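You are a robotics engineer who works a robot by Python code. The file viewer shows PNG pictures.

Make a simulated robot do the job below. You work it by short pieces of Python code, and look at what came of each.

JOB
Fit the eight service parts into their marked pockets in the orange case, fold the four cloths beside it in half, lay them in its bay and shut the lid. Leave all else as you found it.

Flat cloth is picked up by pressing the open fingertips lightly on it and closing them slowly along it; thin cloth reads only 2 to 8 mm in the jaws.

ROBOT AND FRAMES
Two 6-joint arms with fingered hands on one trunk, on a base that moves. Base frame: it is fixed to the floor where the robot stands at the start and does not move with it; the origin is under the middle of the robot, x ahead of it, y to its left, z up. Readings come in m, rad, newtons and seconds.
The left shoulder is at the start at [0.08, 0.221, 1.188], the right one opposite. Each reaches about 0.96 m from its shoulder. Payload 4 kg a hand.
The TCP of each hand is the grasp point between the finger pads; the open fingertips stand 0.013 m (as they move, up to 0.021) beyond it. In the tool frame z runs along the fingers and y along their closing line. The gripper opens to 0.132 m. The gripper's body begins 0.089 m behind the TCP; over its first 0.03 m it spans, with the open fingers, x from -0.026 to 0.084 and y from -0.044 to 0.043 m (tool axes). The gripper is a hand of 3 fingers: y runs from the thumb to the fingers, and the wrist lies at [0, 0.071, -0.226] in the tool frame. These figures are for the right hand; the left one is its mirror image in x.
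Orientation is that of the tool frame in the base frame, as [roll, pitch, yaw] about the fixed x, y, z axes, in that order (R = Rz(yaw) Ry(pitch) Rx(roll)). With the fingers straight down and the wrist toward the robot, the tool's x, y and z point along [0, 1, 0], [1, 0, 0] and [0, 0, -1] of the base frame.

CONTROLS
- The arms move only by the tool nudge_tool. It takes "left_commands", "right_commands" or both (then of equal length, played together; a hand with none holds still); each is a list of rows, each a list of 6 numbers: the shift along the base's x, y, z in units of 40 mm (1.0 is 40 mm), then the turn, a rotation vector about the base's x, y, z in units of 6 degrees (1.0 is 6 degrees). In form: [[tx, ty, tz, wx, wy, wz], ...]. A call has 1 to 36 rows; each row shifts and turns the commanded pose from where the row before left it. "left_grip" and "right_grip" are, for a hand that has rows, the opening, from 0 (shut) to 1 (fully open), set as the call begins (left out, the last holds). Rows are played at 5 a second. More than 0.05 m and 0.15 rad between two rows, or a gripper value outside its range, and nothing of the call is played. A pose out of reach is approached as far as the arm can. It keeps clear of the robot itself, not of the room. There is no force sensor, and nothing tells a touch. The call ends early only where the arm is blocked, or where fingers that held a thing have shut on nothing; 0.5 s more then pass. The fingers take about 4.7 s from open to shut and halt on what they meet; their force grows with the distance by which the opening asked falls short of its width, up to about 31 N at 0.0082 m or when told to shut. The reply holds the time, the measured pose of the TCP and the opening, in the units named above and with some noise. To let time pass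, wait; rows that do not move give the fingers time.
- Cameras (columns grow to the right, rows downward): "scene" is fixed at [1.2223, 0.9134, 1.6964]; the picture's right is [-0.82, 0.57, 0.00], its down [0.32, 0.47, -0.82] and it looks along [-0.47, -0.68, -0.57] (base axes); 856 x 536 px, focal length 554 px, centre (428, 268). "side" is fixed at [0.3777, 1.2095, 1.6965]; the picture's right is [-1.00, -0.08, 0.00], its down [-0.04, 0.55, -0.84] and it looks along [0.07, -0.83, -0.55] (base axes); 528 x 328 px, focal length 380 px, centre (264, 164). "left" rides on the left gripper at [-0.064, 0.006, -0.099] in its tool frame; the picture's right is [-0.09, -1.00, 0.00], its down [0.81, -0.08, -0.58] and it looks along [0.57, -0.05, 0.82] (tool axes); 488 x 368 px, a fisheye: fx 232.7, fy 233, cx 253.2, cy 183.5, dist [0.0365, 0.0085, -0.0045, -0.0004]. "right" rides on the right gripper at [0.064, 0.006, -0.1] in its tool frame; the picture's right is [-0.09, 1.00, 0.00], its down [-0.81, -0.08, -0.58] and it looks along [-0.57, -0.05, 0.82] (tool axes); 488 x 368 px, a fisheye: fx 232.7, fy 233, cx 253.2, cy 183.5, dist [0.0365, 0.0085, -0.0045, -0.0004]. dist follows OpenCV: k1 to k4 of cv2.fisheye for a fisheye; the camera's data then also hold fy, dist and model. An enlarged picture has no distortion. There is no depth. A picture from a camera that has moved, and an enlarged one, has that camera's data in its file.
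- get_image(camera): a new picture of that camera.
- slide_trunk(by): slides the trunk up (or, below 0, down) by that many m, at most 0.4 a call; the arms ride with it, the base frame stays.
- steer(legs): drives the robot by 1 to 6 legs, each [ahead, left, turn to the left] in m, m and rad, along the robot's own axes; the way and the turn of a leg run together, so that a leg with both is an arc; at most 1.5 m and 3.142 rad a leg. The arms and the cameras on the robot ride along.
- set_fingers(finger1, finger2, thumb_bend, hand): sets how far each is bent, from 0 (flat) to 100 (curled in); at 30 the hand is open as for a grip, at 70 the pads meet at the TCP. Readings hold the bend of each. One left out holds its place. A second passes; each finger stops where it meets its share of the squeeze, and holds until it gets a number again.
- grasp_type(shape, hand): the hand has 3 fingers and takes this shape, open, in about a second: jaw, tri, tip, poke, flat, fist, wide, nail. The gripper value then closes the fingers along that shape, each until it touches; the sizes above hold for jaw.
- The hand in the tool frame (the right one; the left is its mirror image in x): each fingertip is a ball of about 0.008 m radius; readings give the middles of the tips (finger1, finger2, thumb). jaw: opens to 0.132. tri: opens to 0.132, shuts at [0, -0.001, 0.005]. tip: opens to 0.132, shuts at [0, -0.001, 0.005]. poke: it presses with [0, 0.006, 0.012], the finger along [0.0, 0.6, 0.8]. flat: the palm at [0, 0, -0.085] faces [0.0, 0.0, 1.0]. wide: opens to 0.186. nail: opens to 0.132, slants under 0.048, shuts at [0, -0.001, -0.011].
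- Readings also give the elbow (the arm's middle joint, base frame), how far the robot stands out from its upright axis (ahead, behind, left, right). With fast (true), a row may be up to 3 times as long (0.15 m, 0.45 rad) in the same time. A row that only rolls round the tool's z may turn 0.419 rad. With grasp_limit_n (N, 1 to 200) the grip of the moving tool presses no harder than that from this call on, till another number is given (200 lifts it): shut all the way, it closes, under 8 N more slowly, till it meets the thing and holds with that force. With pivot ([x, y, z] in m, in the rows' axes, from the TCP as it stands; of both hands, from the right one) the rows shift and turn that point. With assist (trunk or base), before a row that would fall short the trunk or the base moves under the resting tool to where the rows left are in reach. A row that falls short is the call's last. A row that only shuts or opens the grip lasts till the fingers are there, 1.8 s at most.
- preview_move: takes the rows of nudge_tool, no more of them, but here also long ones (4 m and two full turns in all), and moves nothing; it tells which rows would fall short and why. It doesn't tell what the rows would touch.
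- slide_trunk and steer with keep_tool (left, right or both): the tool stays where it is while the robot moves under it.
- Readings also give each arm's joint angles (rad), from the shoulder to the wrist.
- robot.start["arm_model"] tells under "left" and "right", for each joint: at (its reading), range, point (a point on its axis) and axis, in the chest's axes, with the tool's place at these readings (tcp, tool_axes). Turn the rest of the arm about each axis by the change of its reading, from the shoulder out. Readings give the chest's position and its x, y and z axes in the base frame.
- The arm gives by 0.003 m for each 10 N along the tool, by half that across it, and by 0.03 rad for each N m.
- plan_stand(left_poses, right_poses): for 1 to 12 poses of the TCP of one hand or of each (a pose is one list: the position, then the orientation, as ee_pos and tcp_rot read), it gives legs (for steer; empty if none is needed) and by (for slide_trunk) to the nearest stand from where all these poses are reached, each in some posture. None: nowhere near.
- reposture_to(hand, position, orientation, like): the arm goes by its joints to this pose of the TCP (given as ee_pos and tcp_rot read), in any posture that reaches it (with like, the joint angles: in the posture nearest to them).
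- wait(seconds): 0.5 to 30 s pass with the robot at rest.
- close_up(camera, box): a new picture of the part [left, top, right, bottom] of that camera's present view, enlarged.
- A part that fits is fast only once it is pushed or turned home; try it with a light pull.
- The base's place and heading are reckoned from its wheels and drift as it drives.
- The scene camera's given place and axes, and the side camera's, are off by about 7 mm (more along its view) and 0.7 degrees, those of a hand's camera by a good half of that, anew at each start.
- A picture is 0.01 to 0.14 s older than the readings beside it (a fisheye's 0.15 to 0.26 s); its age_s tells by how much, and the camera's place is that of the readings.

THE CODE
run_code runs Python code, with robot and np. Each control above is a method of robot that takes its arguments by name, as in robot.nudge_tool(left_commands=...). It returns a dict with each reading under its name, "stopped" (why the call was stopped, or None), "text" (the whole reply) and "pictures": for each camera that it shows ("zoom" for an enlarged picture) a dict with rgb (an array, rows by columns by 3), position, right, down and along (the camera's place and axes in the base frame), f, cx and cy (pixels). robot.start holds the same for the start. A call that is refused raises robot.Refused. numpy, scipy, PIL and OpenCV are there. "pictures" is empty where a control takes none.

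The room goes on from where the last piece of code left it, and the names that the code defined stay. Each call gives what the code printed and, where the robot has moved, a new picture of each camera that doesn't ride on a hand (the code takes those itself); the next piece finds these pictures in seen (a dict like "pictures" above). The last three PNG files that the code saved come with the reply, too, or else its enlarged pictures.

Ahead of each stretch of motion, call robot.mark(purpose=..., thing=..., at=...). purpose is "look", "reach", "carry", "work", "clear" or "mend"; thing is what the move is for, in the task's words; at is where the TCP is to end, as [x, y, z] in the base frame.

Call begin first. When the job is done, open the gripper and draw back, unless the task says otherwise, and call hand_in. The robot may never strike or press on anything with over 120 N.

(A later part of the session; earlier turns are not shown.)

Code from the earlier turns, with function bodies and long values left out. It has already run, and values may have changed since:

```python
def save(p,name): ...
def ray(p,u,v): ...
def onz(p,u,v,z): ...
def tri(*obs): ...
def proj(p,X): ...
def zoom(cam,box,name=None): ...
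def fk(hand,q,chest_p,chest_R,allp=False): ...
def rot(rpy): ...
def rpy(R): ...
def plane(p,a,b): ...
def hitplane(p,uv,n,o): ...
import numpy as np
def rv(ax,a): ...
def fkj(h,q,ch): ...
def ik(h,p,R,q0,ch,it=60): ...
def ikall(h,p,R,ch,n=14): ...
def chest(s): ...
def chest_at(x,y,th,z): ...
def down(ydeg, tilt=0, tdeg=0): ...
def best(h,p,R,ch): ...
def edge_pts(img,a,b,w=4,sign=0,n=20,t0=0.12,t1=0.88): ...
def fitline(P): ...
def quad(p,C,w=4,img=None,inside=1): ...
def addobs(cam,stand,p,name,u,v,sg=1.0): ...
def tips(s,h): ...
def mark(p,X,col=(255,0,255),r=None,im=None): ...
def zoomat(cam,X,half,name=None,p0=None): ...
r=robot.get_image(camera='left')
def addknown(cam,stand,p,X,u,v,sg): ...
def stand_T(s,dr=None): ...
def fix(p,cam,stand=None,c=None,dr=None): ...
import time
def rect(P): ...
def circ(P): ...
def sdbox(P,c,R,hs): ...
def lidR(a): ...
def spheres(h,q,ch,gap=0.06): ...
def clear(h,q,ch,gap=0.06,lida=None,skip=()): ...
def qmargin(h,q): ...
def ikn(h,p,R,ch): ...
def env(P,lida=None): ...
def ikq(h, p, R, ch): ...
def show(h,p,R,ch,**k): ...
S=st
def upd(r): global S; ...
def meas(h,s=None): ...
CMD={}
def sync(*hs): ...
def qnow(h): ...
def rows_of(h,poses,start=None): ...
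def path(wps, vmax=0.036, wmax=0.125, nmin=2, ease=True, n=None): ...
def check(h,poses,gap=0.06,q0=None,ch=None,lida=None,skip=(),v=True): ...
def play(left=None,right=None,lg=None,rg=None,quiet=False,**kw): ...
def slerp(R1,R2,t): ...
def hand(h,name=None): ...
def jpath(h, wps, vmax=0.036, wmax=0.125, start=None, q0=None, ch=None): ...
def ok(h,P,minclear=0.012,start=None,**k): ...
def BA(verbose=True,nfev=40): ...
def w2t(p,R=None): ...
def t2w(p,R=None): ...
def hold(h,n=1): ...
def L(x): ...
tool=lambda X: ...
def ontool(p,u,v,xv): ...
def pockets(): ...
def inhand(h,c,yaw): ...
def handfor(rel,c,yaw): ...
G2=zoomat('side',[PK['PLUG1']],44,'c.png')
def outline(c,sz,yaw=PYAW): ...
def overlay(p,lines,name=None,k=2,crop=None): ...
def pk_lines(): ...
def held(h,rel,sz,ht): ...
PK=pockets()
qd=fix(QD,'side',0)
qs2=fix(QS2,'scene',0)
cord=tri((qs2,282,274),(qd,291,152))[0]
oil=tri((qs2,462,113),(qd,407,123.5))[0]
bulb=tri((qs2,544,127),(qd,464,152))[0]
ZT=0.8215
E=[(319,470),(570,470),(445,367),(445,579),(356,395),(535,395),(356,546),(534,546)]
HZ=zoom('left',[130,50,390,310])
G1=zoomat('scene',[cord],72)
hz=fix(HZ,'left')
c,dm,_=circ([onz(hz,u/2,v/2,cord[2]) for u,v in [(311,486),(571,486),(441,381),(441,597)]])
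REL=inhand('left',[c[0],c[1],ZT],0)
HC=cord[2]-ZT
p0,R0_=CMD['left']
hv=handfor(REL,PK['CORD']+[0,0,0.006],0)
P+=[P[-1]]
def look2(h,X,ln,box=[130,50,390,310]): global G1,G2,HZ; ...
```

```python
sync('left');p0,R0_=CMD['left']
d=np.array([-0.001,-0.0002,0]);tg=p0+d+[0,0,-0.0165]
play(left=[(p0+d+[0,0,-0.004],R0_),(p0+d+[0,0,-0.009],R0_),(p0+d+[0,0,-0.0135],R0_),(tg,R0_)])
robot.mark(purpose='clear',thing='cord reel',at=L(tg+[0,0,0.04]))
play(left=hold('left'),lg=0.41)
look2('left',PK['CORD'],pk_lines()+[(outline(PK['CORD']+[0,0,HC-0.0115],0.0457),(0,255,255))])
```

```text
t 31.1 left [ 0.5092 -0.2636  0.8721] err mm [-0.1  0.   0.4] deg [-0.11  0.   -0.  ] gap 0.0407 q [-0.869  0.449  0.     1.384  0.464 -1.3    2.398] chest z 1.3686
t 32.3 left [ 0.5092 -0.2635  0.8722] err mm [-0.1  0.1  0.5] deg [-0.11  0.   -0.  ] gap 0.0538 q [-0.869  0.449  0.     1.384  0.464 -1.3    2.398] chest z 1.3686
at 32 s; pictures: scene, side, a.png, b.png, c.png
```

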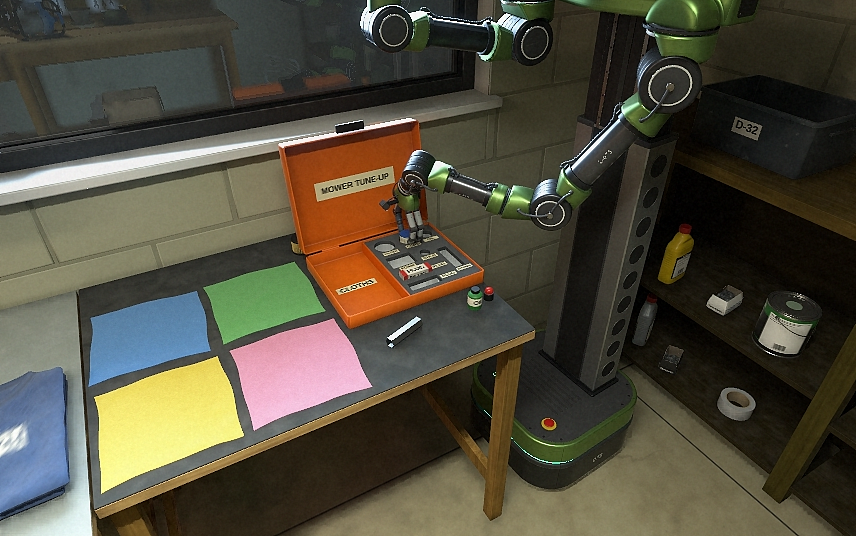

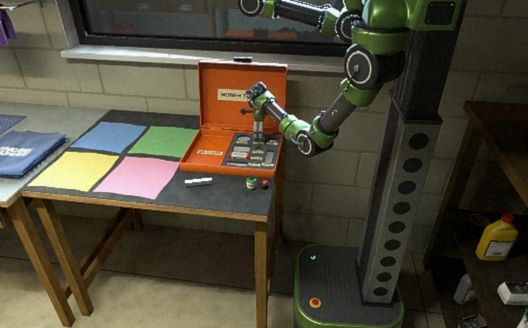

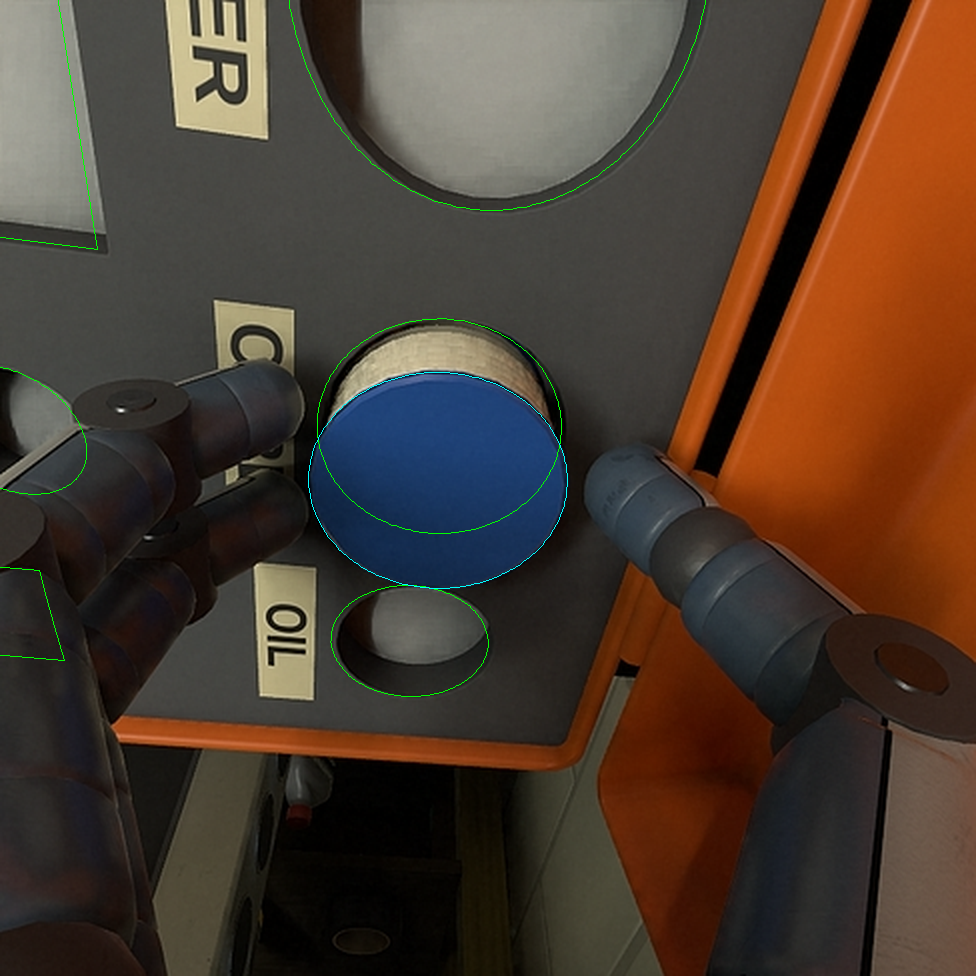

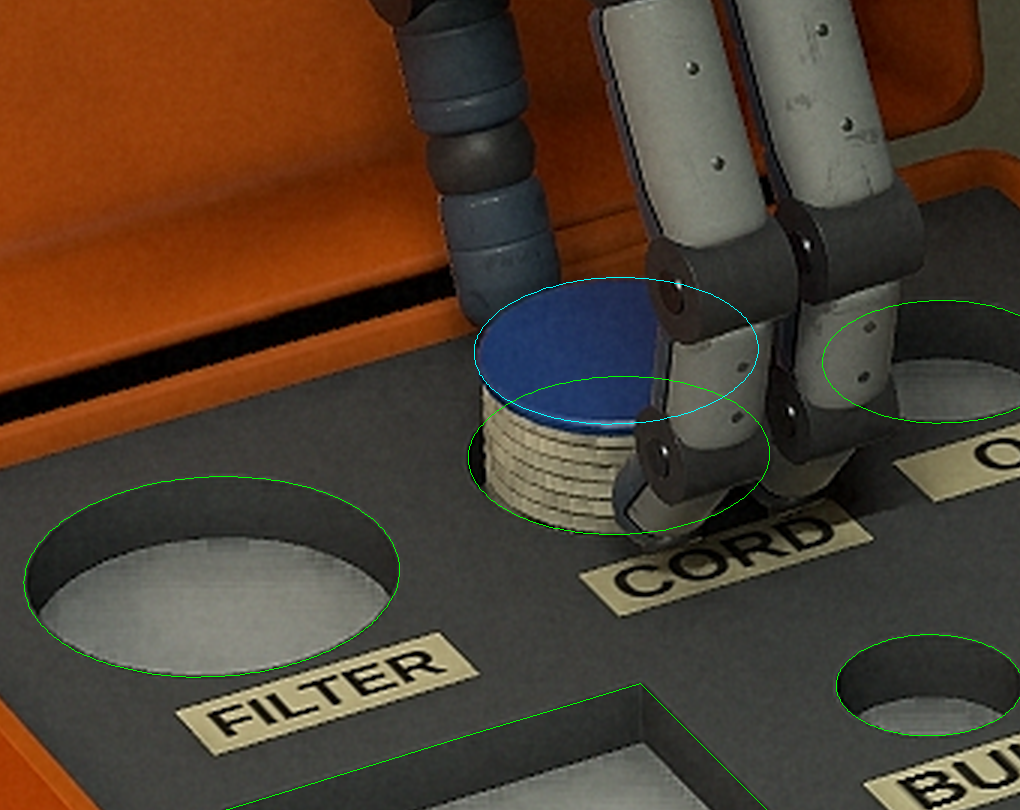

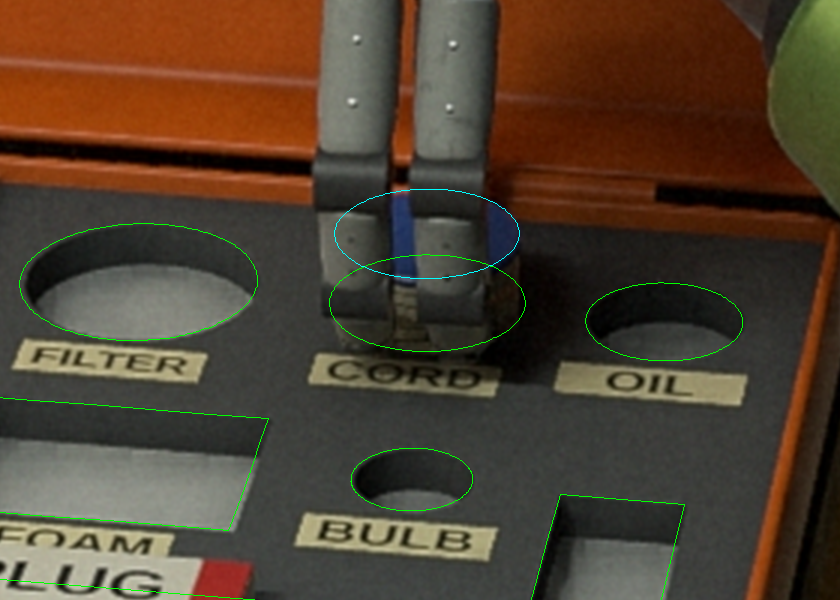

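```python
sync('left');p0,R0_=CMD['left']
g=w2t([oil[0],oil[1]-0.001,ZT+0.0325],down(90))
P=path([CMD['left'],(p0+[0,0.002,0.03],R0_),([0.512,-0.17,0.915],R0_),([0.512,0.0,0.92],g[1]),(g[0]+[0,-0.002,0.048],g[1]),g],vmax=0.034)
ok('left',P,gap=0.054,minclear=-0.01)
robot.mark(purpose='reach',thing='oil bottle',at=L(g[0]))
play(left=P,lg=0.43)
play(left=hold('left'),lg=0,grasp_limit_n=10);print(S['left_fingertips'])
look2('left',oil-[0,0,.02],[(outline(oil,0.0204),(0,255,255)),(outline([oil[0],oil[1],ZT],0.0353),(255,0,255))])
```

```text
left 14 rows; ik err 0.0000; max dq 0.10; margin 0.20 j6 @10 {'lid': (0.005, 'fing', 0)} end q [-0.25 -0.02  0.    1.96  0.68 -1.7   1.99]
t 35.6 left [0.5135 0.0589 0.8538] err mm [ 0.2  0.2 -0.2] deg [-0.02  0.   -0.05] gap 0.057 q [-0.251 -0.03   0.     1.969  0.679 -1.696  1.993] chest z 1.3686
t 37.7 left [0.5135 0.0586 0.8539] err mm [ 0.2 -0.1 -0.1] deg [-0.02 -0.11 -0.05] gap 0.0292 q [-0.251 -0.03   0.     1.969  0.679 -1.695  1.993] chest z 1.3685
[[-0.012, 0.0216, 0.0054], [0.012, 0.0213, 0.0054], [-0.0002, -0.0241, 0.0041]]
at 38 s; pictures: scene, side, a.png, b.png, c.png
```

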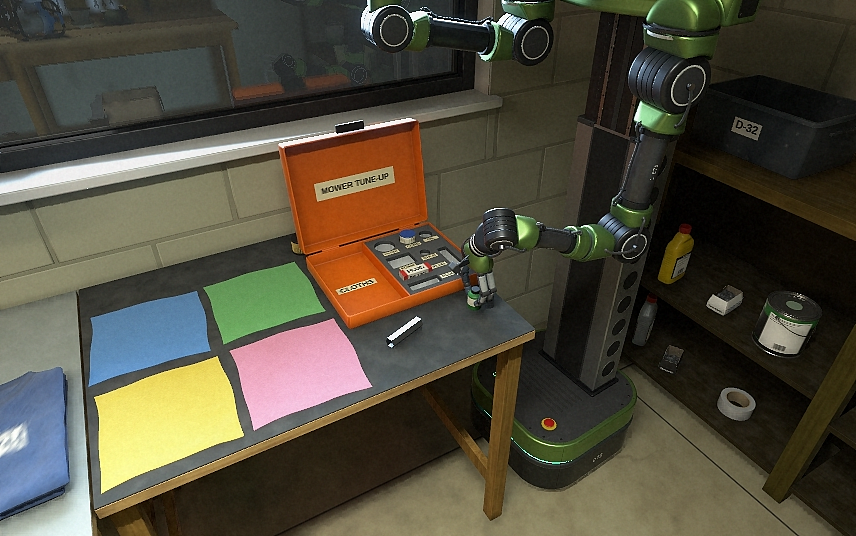

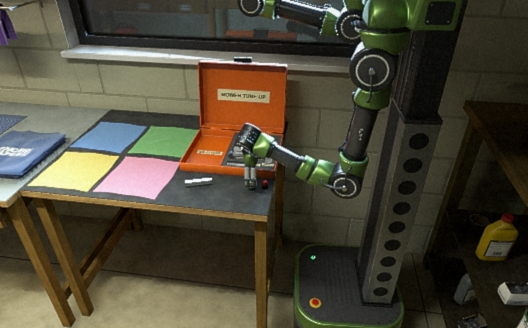

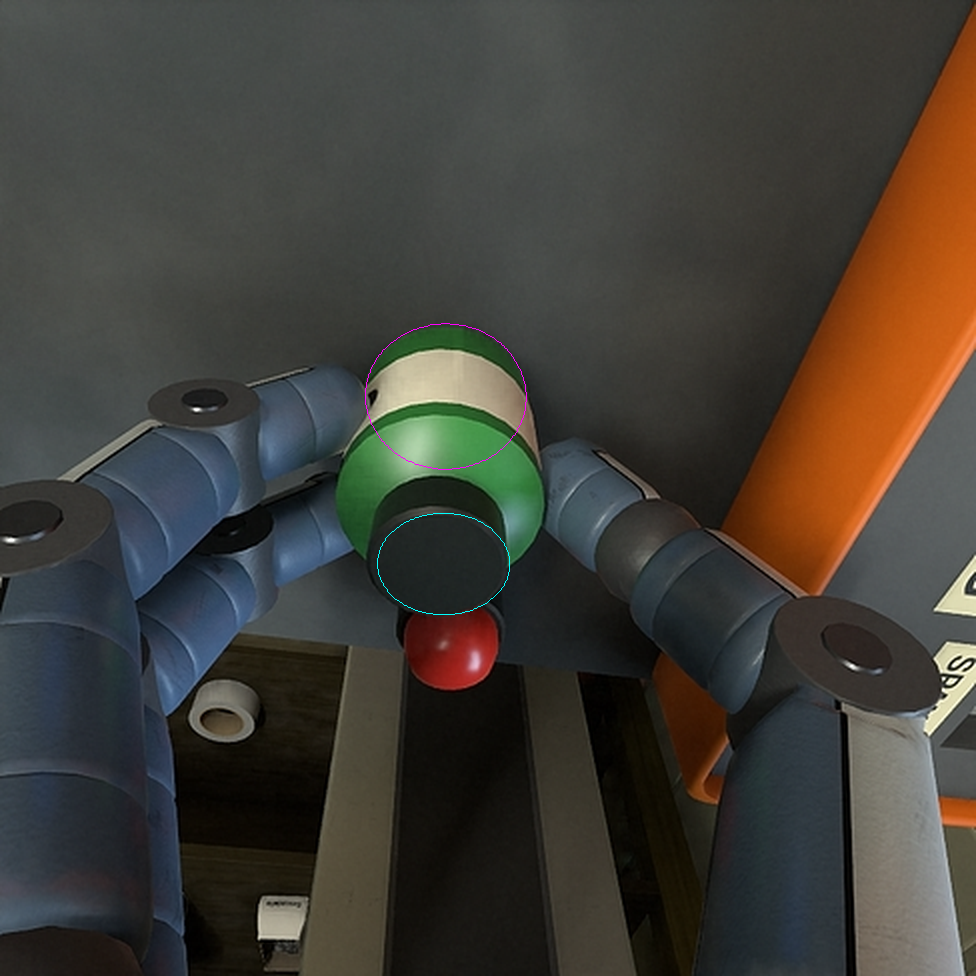

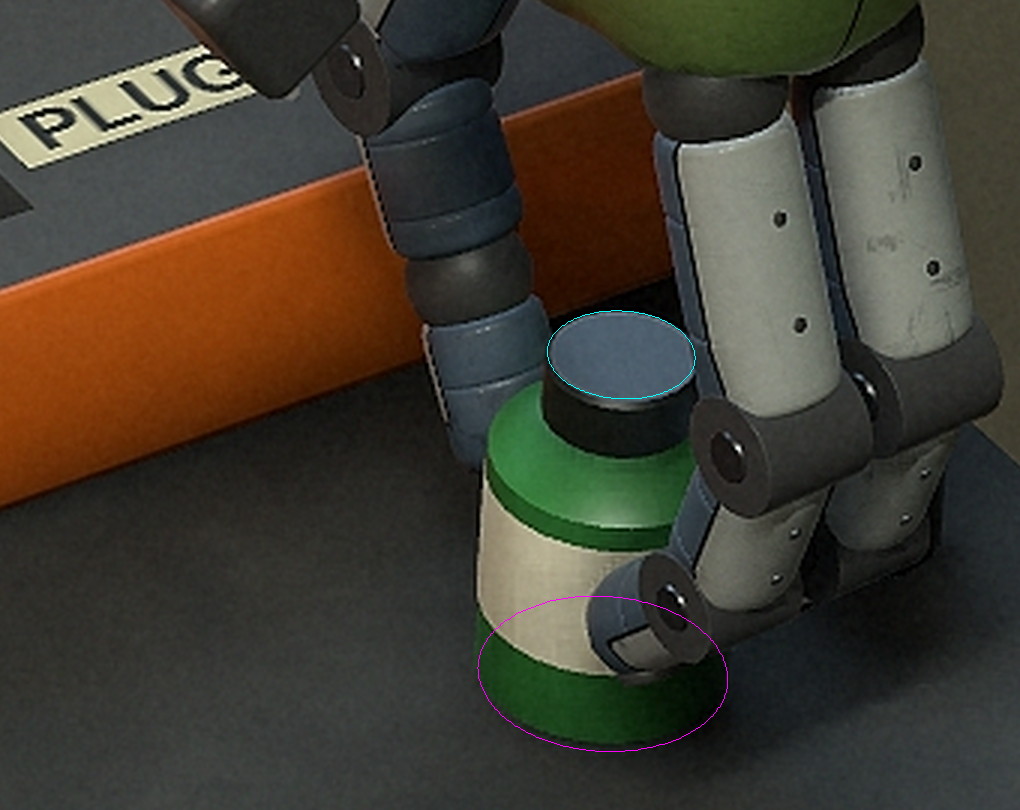

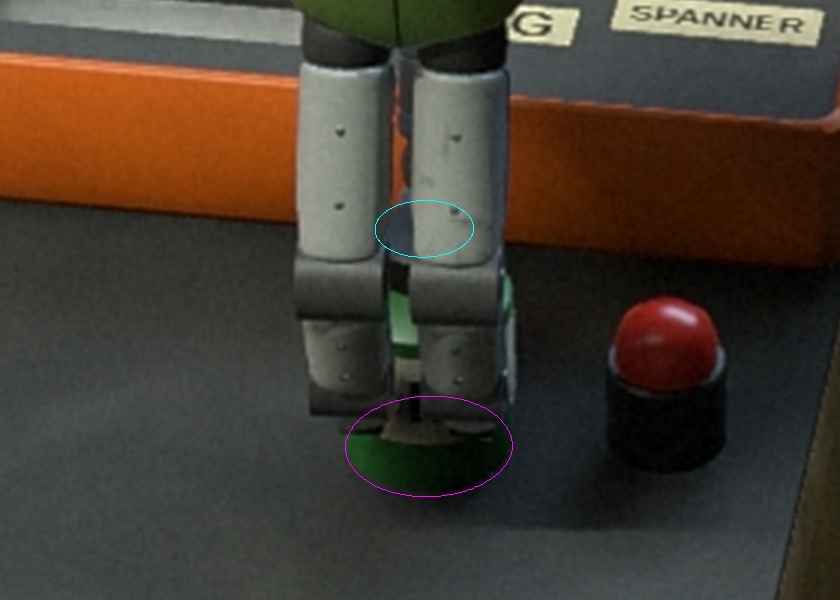

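```python
REL=inhand('left',[oil[0],oil[1]+0.0004,ZT],0);HO=oil[2]-ZT
sync('left');p0,R0_=CMD['left']
hv=handfor(REL,PK['OIL']+[-0.0006,0,0.006],0);print(hv[0])
P=path([CMD['left'],(p0+[0,-0.003,0.045],R0_),([0.49,-0.03,0.925],R0_),([0.457,-0.19,0.92],R0_),(hv[0]+[0.0,0.003,0.012],hv[1]),hv],vmax=0.036)
ok('left',P,gap=0.032,minclear=0.005)
robot.mark(purpose='carry',thing='oil bottle',at=L(hv[0]-[0,0,0.017]))
play(left=P)
look2('left',PK['OIL'],pk_lines()+held('left',REL,.0353,0)[:1]+held('left',REL,.0204,HO)[1:])
```

```text
[ 0.4496 -0.2576  0.8945]
left 13 rows; ik err 0.0000; max dq 0.09; margin 0.21 j6 @1 {'lid': (0.01, 'fing', 12)} end q [-0.95  0.35  0.    1.59  0.39 -1.36  2.56]
t 40.8 left [ 0.4496 -0.2572  0.8943] err mm [ 0.   0.4 -0.2] deg [0.11 0.11 0.11] gap 0.0299 q [-0.958  0.349  0.     1.604  0.386 -1.365  2.564] chest z 1.3686
at 41 s; pictures: scene, side, a.png, b.png, c.png
```

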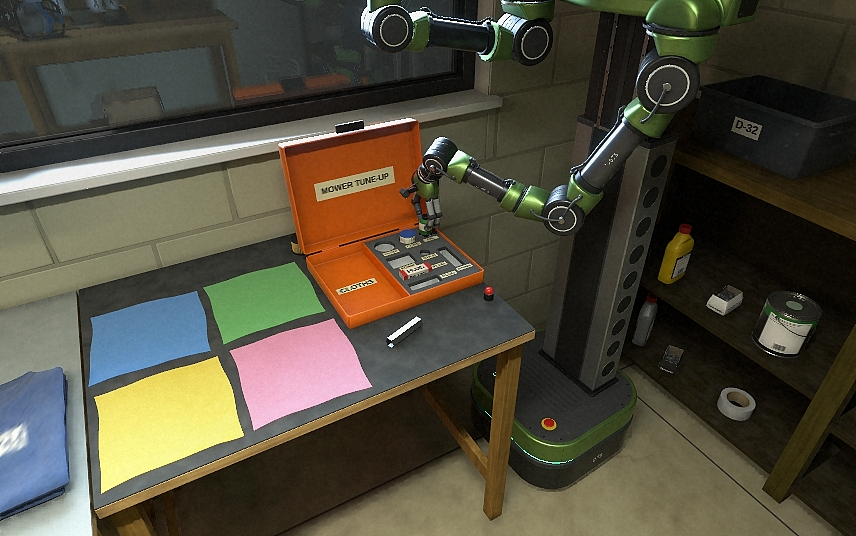

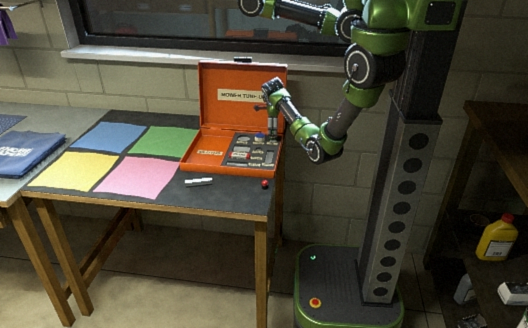

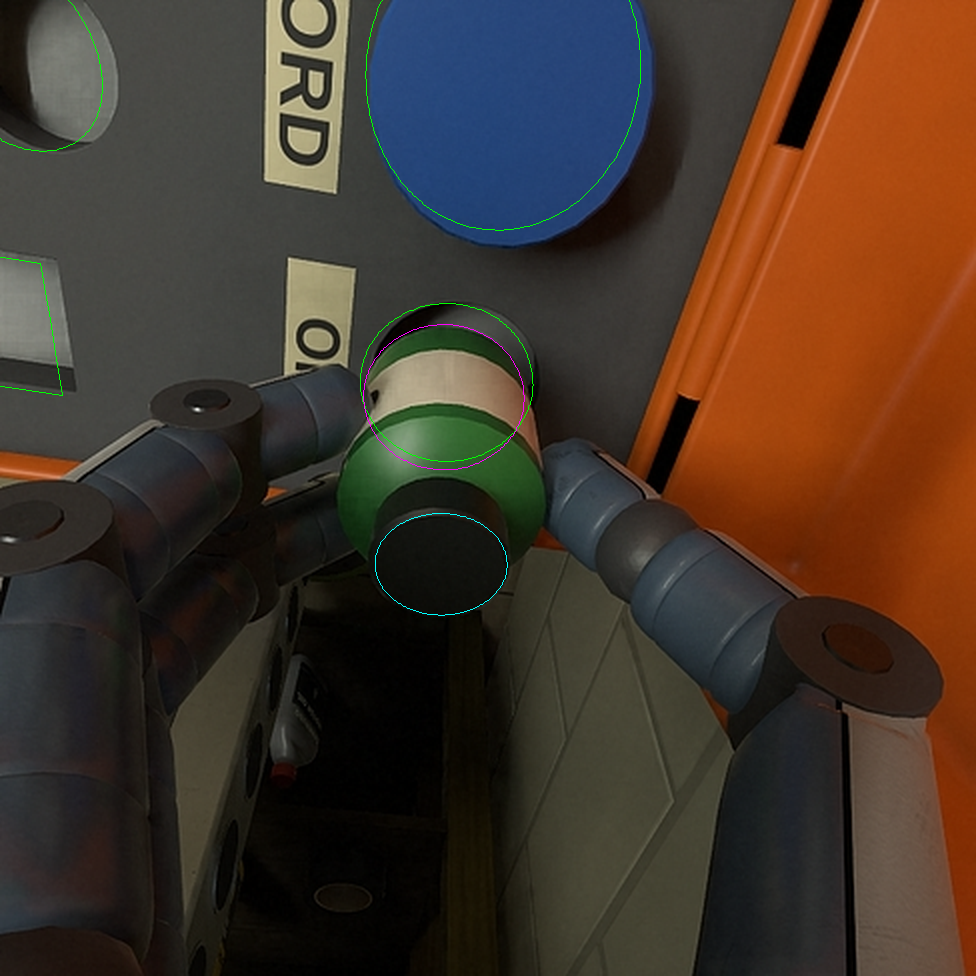

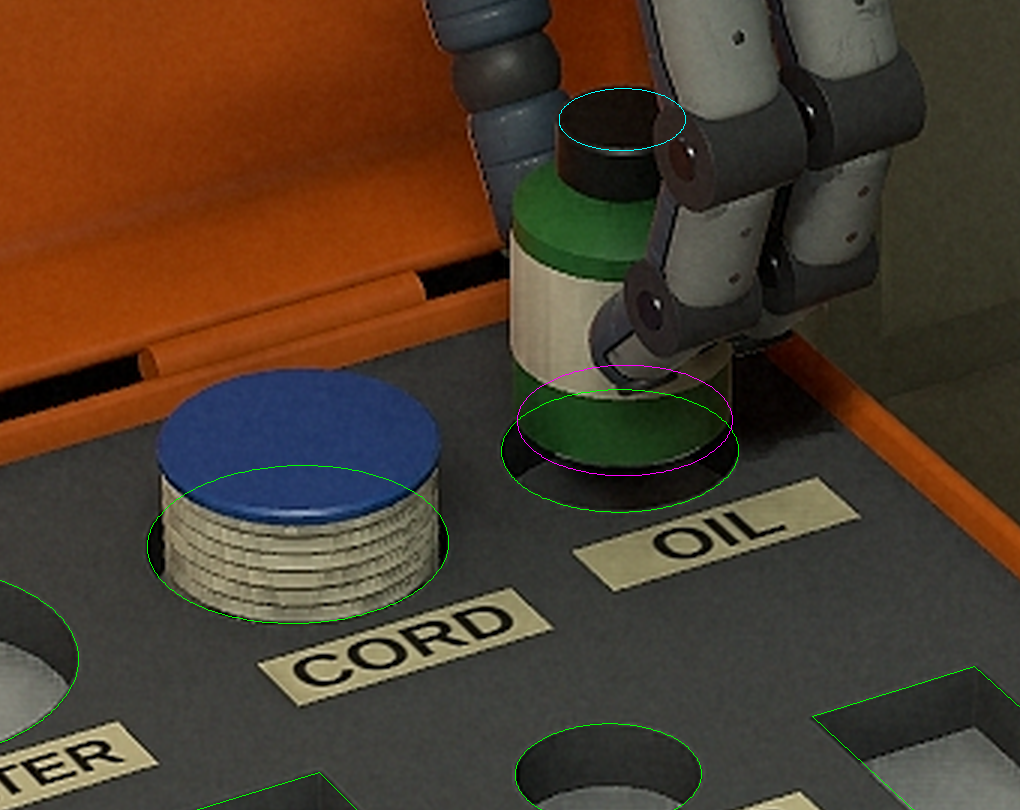

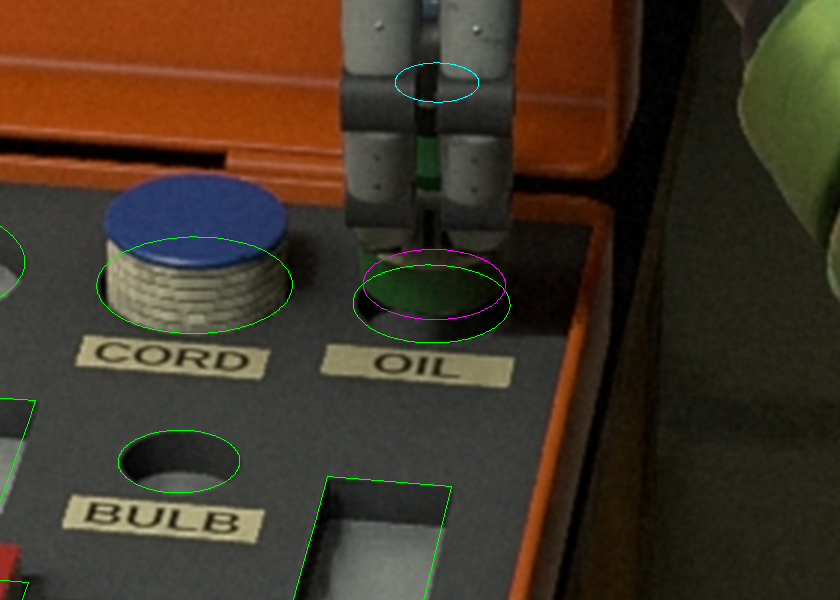

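```python
sync('left');p0,R0_=CMD['left']
d=np.array([0,0,0]);tg=p0+d+[0,0,-0.017]
play(left=[(p0+d+[0,0,-0.004],R0_),(p0+d+[0,0,-0.009],R0_),(p0+d+[0,0,-0.014],R0_),(tg,R0_)])
robot.mark(purpose='clear',thing='oil bottle',at=L(tg+[0,0,0.05]))
play(left=hold('left'),lg=0.35)
G1=zoomat('scene',[PK['OIL']],72);overlay(fix(G1,'scene'),pk_lines()+[(outline(PK['OIL']+[0,0,HO-0.0115],0.0204),(0,255,255))],'b.png',3,(260,130,600,400))
```

```text
t 42.2 left [ 0.4493 -0.258   0.877 ] err mm [-0.3 -0.8 -0.3] deg [-0.11  0.   -0.11] gap 0.0301 q [-0.96   0.339  0.     1.567  0.389 -1.321  2.545] chest z 1.3685
t 43.3 left [ 0.4495 -0.2582  0.8774] err mm [-0.1 -1.   0.1] deg [-0.11 -0.11 -0.11] gap 0.0455 q [-0.958  0.339  0.     1.567  0.389 -1.321  2.546] chest z 1.3686
at 43 s; pictures: scene, side, b.png
```

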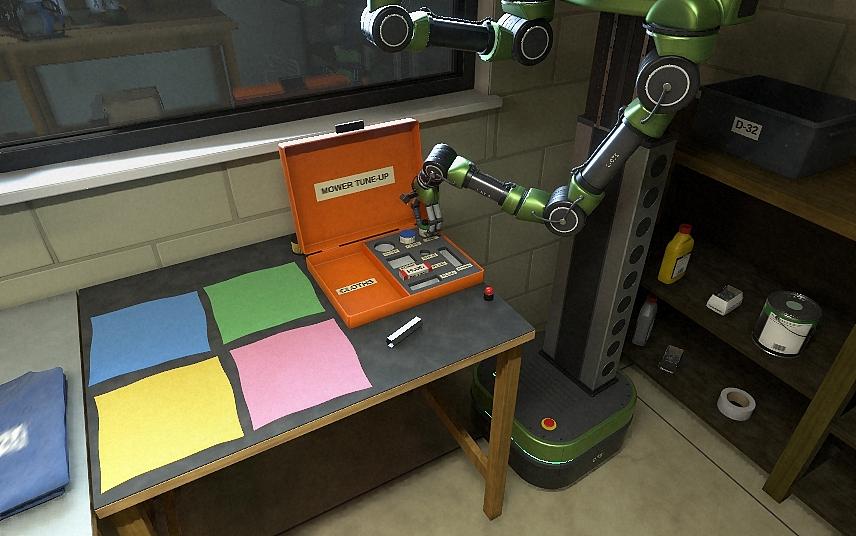

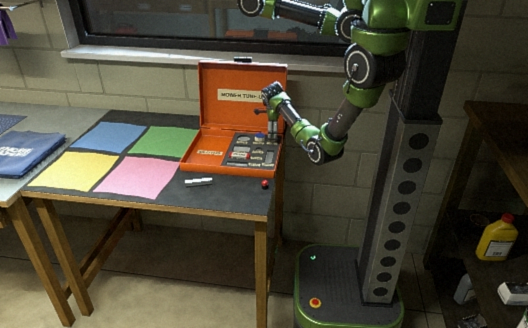

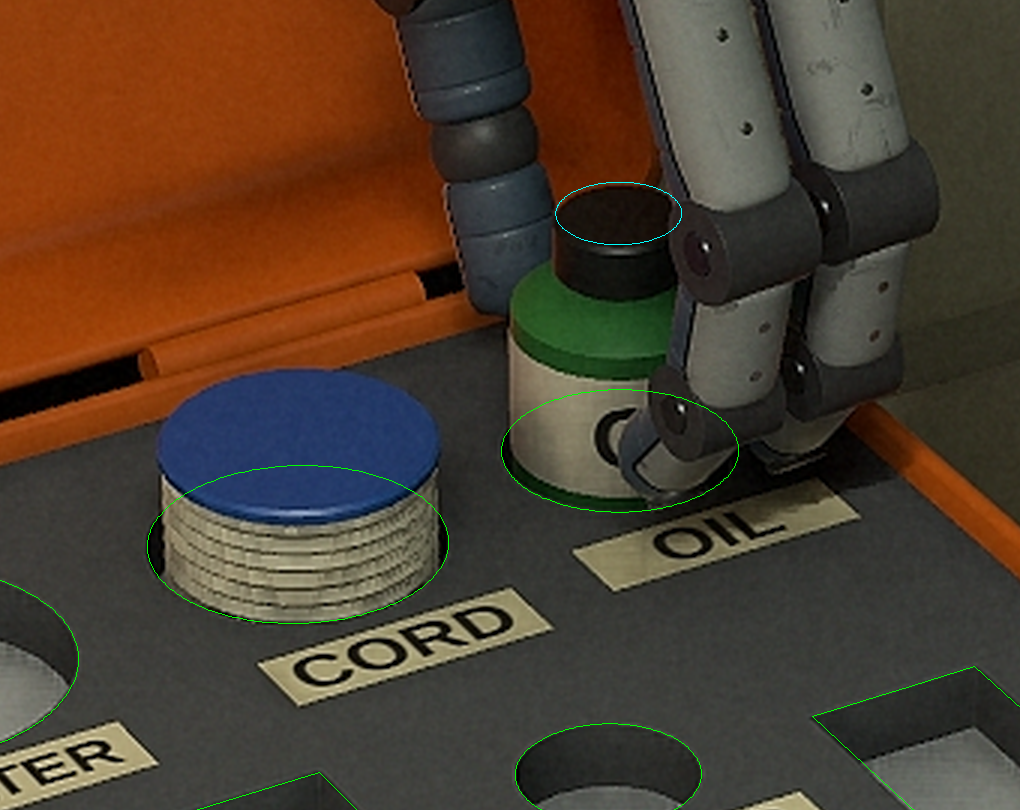

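```python
sync('left');p0,R0_=CMD['left']
g=w2t([bulb[0],bulb[1]-0.002,ZT+0.0208],down(90))
P=path([CMD['left'],(p0+[0,0.001,0.046],R0_),([0.452,-0.19,0.93],R0_),([0.461,0.0,0.905],g[1]),(g[0]+[0,-0.002,0.035],g[1]),g],vmax=0.034)
ok('left',P,gap=0.046,minclear=0.0)
robot.mark(purpose='reach',thing='primer bulb',at=L(g[0]))
play(left=P,lg=0.35)
play(left=hold('left'),lg=0,grasp_limit_n=8);print(S['left_fingertips'])
look2('left',bulb,[(outline([bulb[0],bulb[1],ZT+0.0195],0.0254),(0,255,255)),(outline([bulb[0],bulb[1],ZT],0.0254),(255,0,255))])
```

```text
left 14 rows; ik err 0.0000; max dq 0.10; margin 0.28 j6 @10 {'lid': (0.009, 'fing', 0)} end q [-0.31 -0.15  0.    2.05  0.66 -1.64  2.01]
t 46.6 left [0.4633 0.0535 0.8423] err mm [-0.3  1.3  0. ] deg [-0.09  0.4   0.06] gap 0.046 q [-0.305 -0.157  0.     2.061  0.665 -1.641  2.018] chest z 1.3686
t 48.7 left [0.4632 0.0534 0.8425] err mm [-0.4  1.2  0.2] deg [-0.09  0.29  0.06] gap 0.0177 q [-0.307 -0.157  0.     2.063  0.663 -1.641  2.019] chest z 1.3686
[[-0.0119, 0.0181, 0.0048], [0.012, 0.0173, 0.0044], [0.0001, -0.0173, 0.0037]]
at 49 s; pictures: scene, side, a.png, b.png, c.png
```

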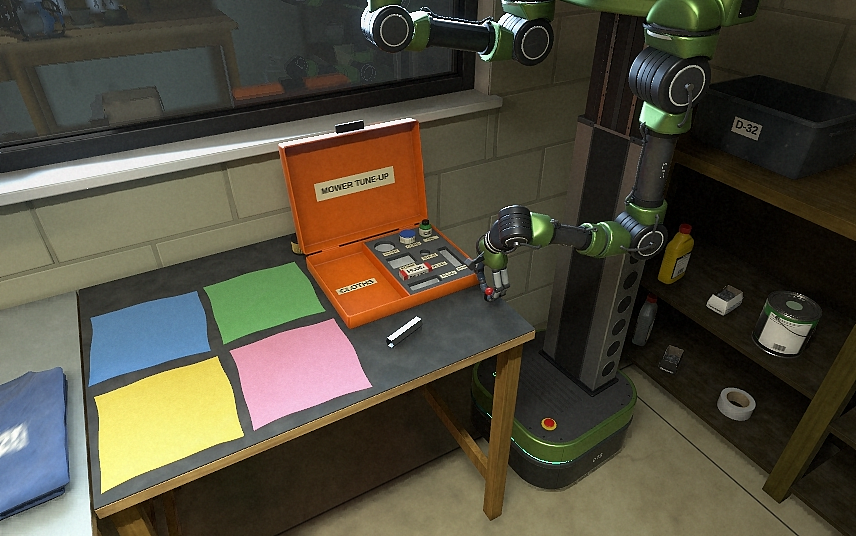

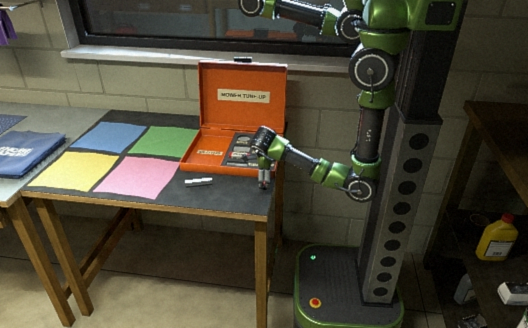

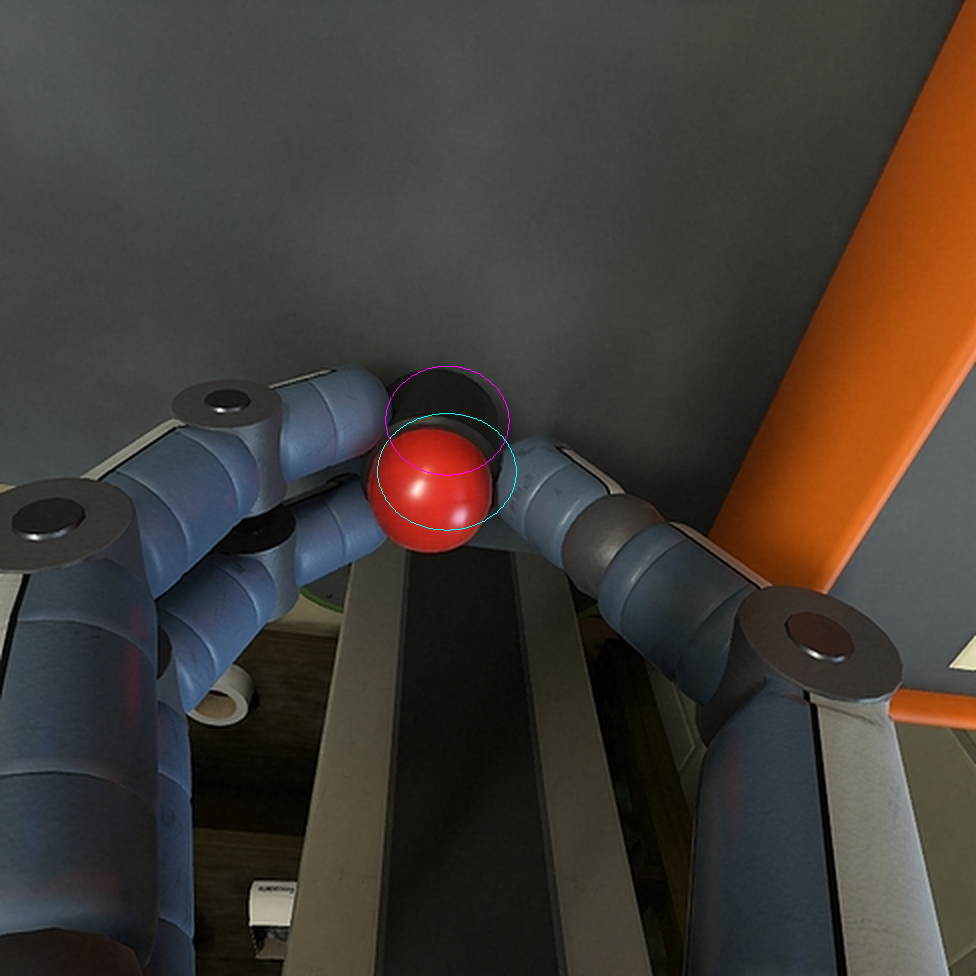

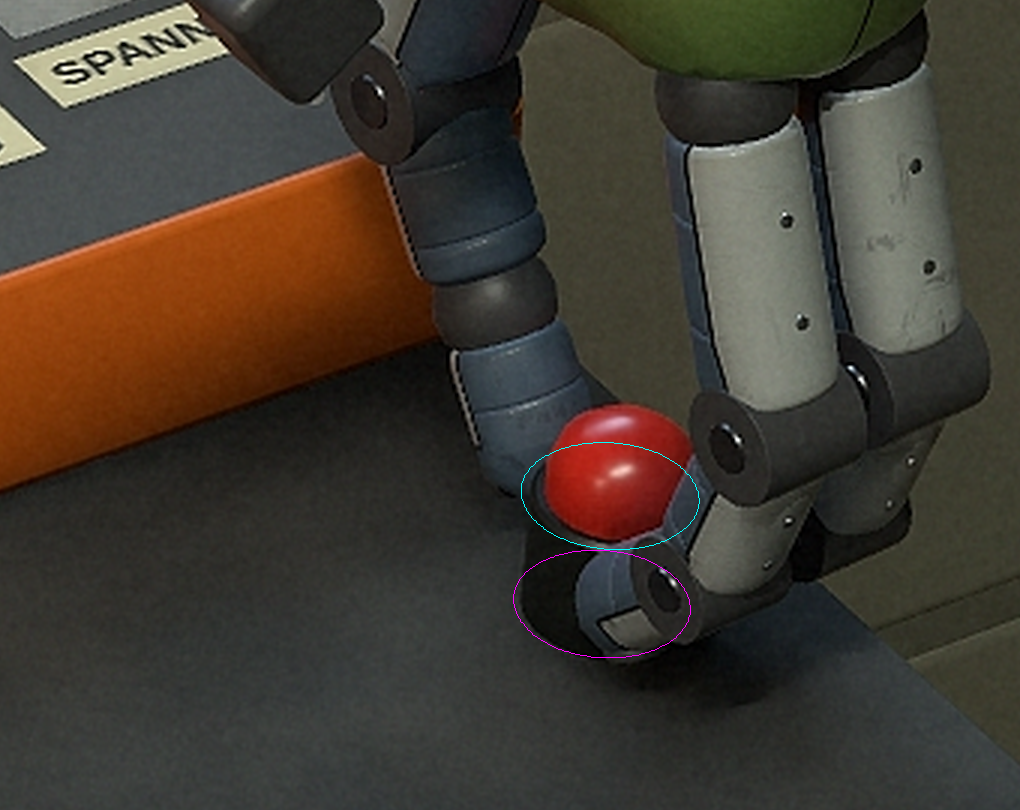

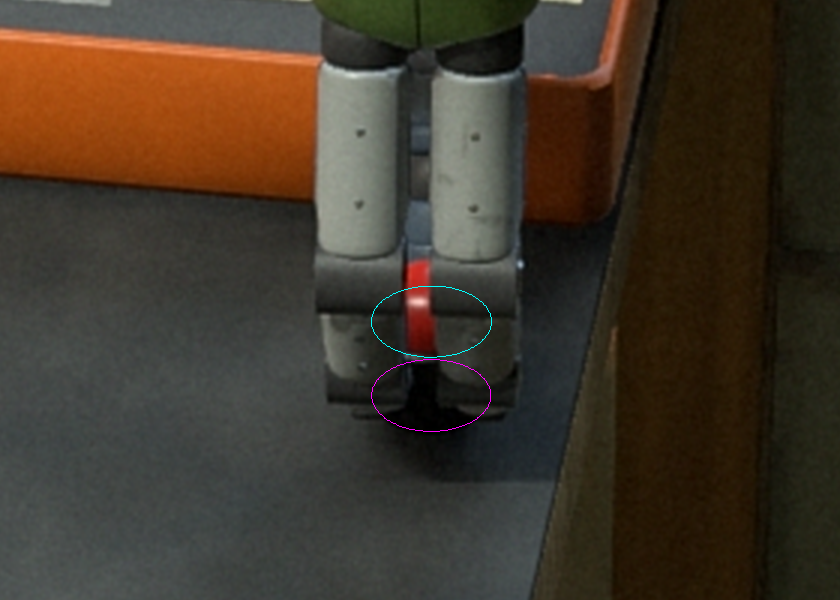

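```python
pw,Rw=t2w(*meas('left'))
REL=((np.array([bulb[0],bulb[1]+0.001,ZT+0.0005])-pw)@Rw,Rw.T@rv([1,0,0],np.radians(-4)))
sync('left');p0,R0_=CMD['left']
hv=handfor(REL,PK['BULB']+[-0.0006,0,0.006],0);print(hv[0])
P=path([CMD['left'],(p0+[0,-0.002,0.045],R0_),([0.475,-0.02,0.91],hv[1]),([0.497,-0.13,0.91],hv[1]),(hv[0]+[0.0,0.003,0.012],hv[1]),hv],vmax=0.034)
ok('left',P,gap=0.02,minclear=0.005)
robot.mark(purpose='carry',thing='primer bulb',at=L(hv[0]-[0,0,0.012]))
play(left=P)
look2('left',PK['BULB'],pk_lines()+held('left',REL,.0254,0.0195))
```

```text
[ 0.505  -0.1792  0.8824]
left 11 rows; ik err 0.0000; max dq 0.09; margin 0.25 j6 @2 {} end q [-0.78  0.32  0.    1.62  0.44 -1.48  2.42]
t 51.4 left [ 0.5055 -0.1801  0.8825] err mm [ 0.5 -0.9  0.1] deg [-0.04  0.01 -0.13] gap 0.0177 q [-0.789  0.316  0.     1.63   0.433 -1.478  2.423] chest z 1.3686
at 51 s; pictures: scene, side, a.png, b.png, c.png
```

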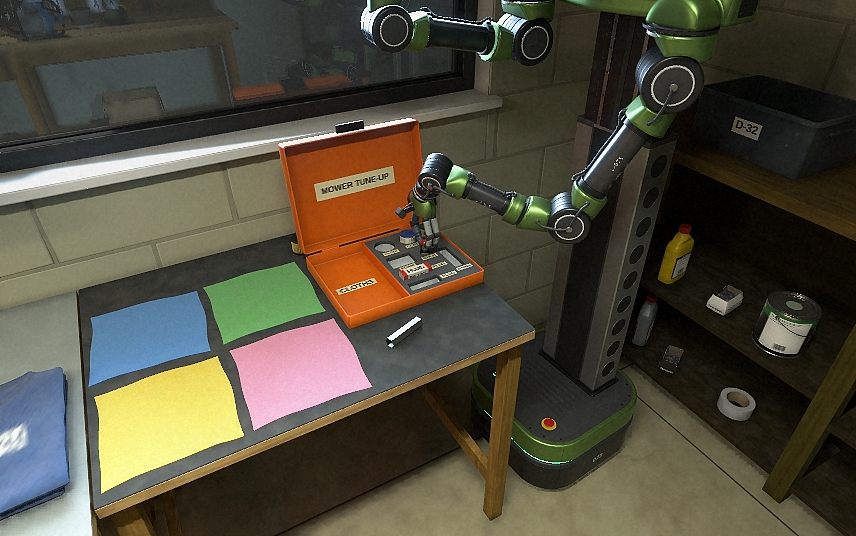

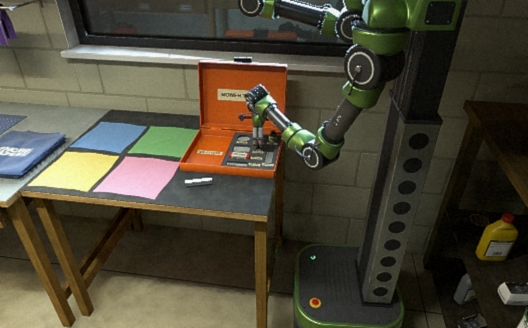

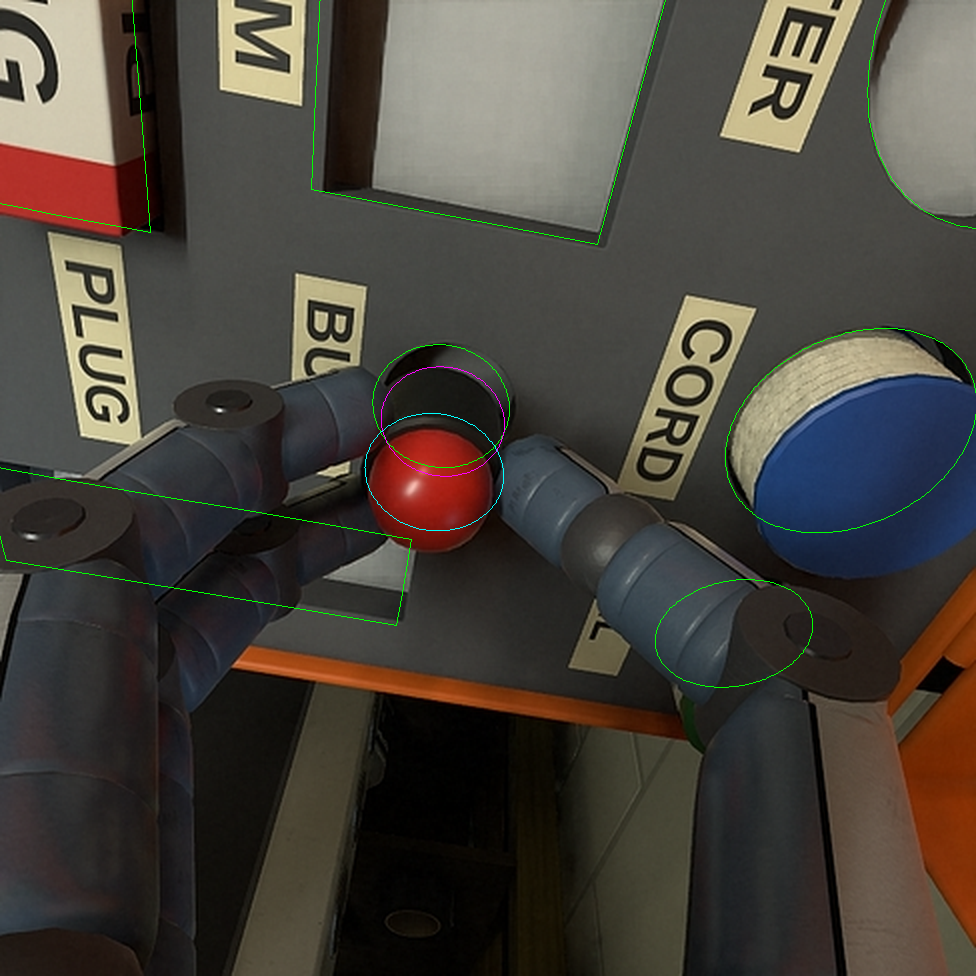

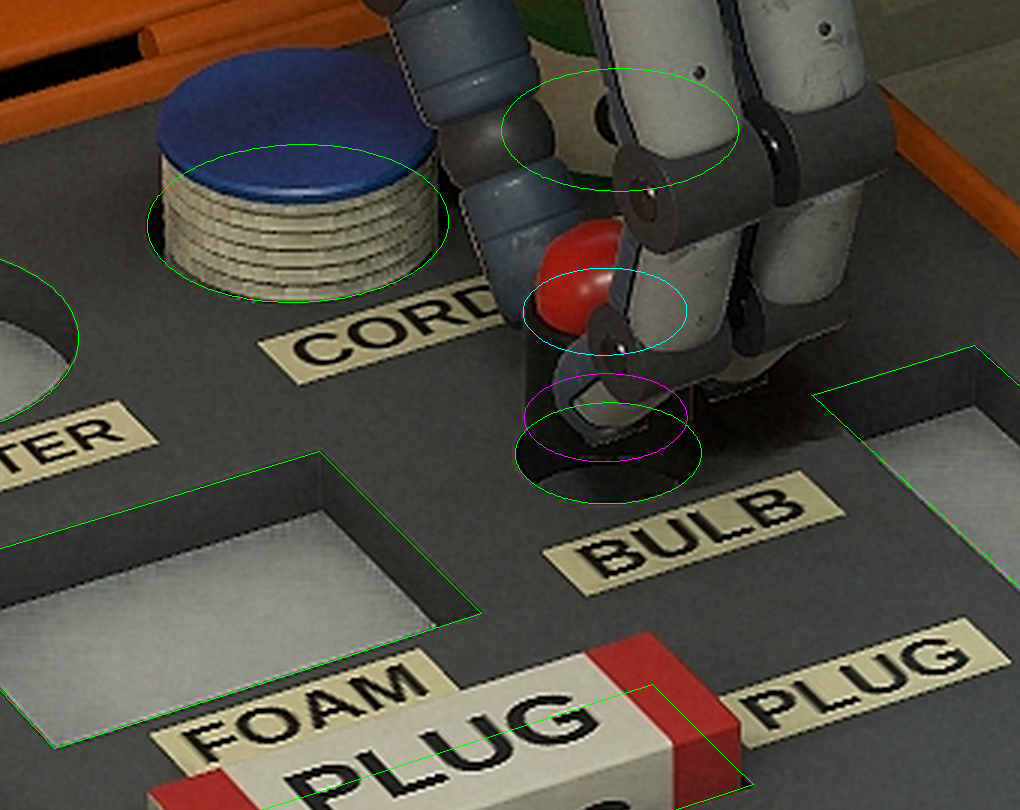

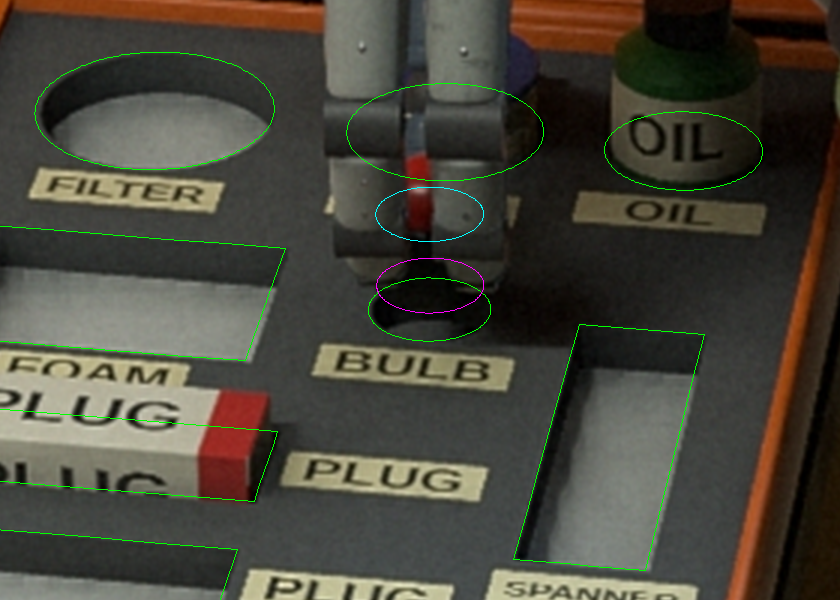

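```python
sync('left');p0,R0_=CMD['left']
d=np.array([-0.0002,0.0003,0]);tg=p0+d+[0,0,-0.0118]
play(left=[(p0+d+[0,0,-0.004],R0_),(p0+d+[0,0,-0.008],R0_),(tg,R0_)])
robot.mark(purpose='clear',thing='primer bulb',at=L(tg+[0,0,0.05]))
play(left=hold('left'),lg=0.26)
look2('left',PK['BULB'],pk_lines()+[(outline(PK['BULB']+[0,0,0.0195-0.0115],0.0254),(0,255,255))])
```

```text
t 52.4 left [ 0.5055 -0.1797  0.8703] err mm [ 0.2  0.1 -0.4] deg [0. 0. 0.] gap 0.0177 q [-0.787  0.305  0.     1.607  0.435 -1.449  2.409] chest z 1.3685
t 54.0 left [ 0.5056 -0.1796  0.8708] err mm [0.3 0.2 0.1] deg [-0.06 -0.11  0.11] gap 0.035 q [-0.787  0.305  0.     1.609  0.435 -1.449  2.409] chest z 1.3686
at 54 s; pictures: scene, side, a.png, b.png, c.png
```

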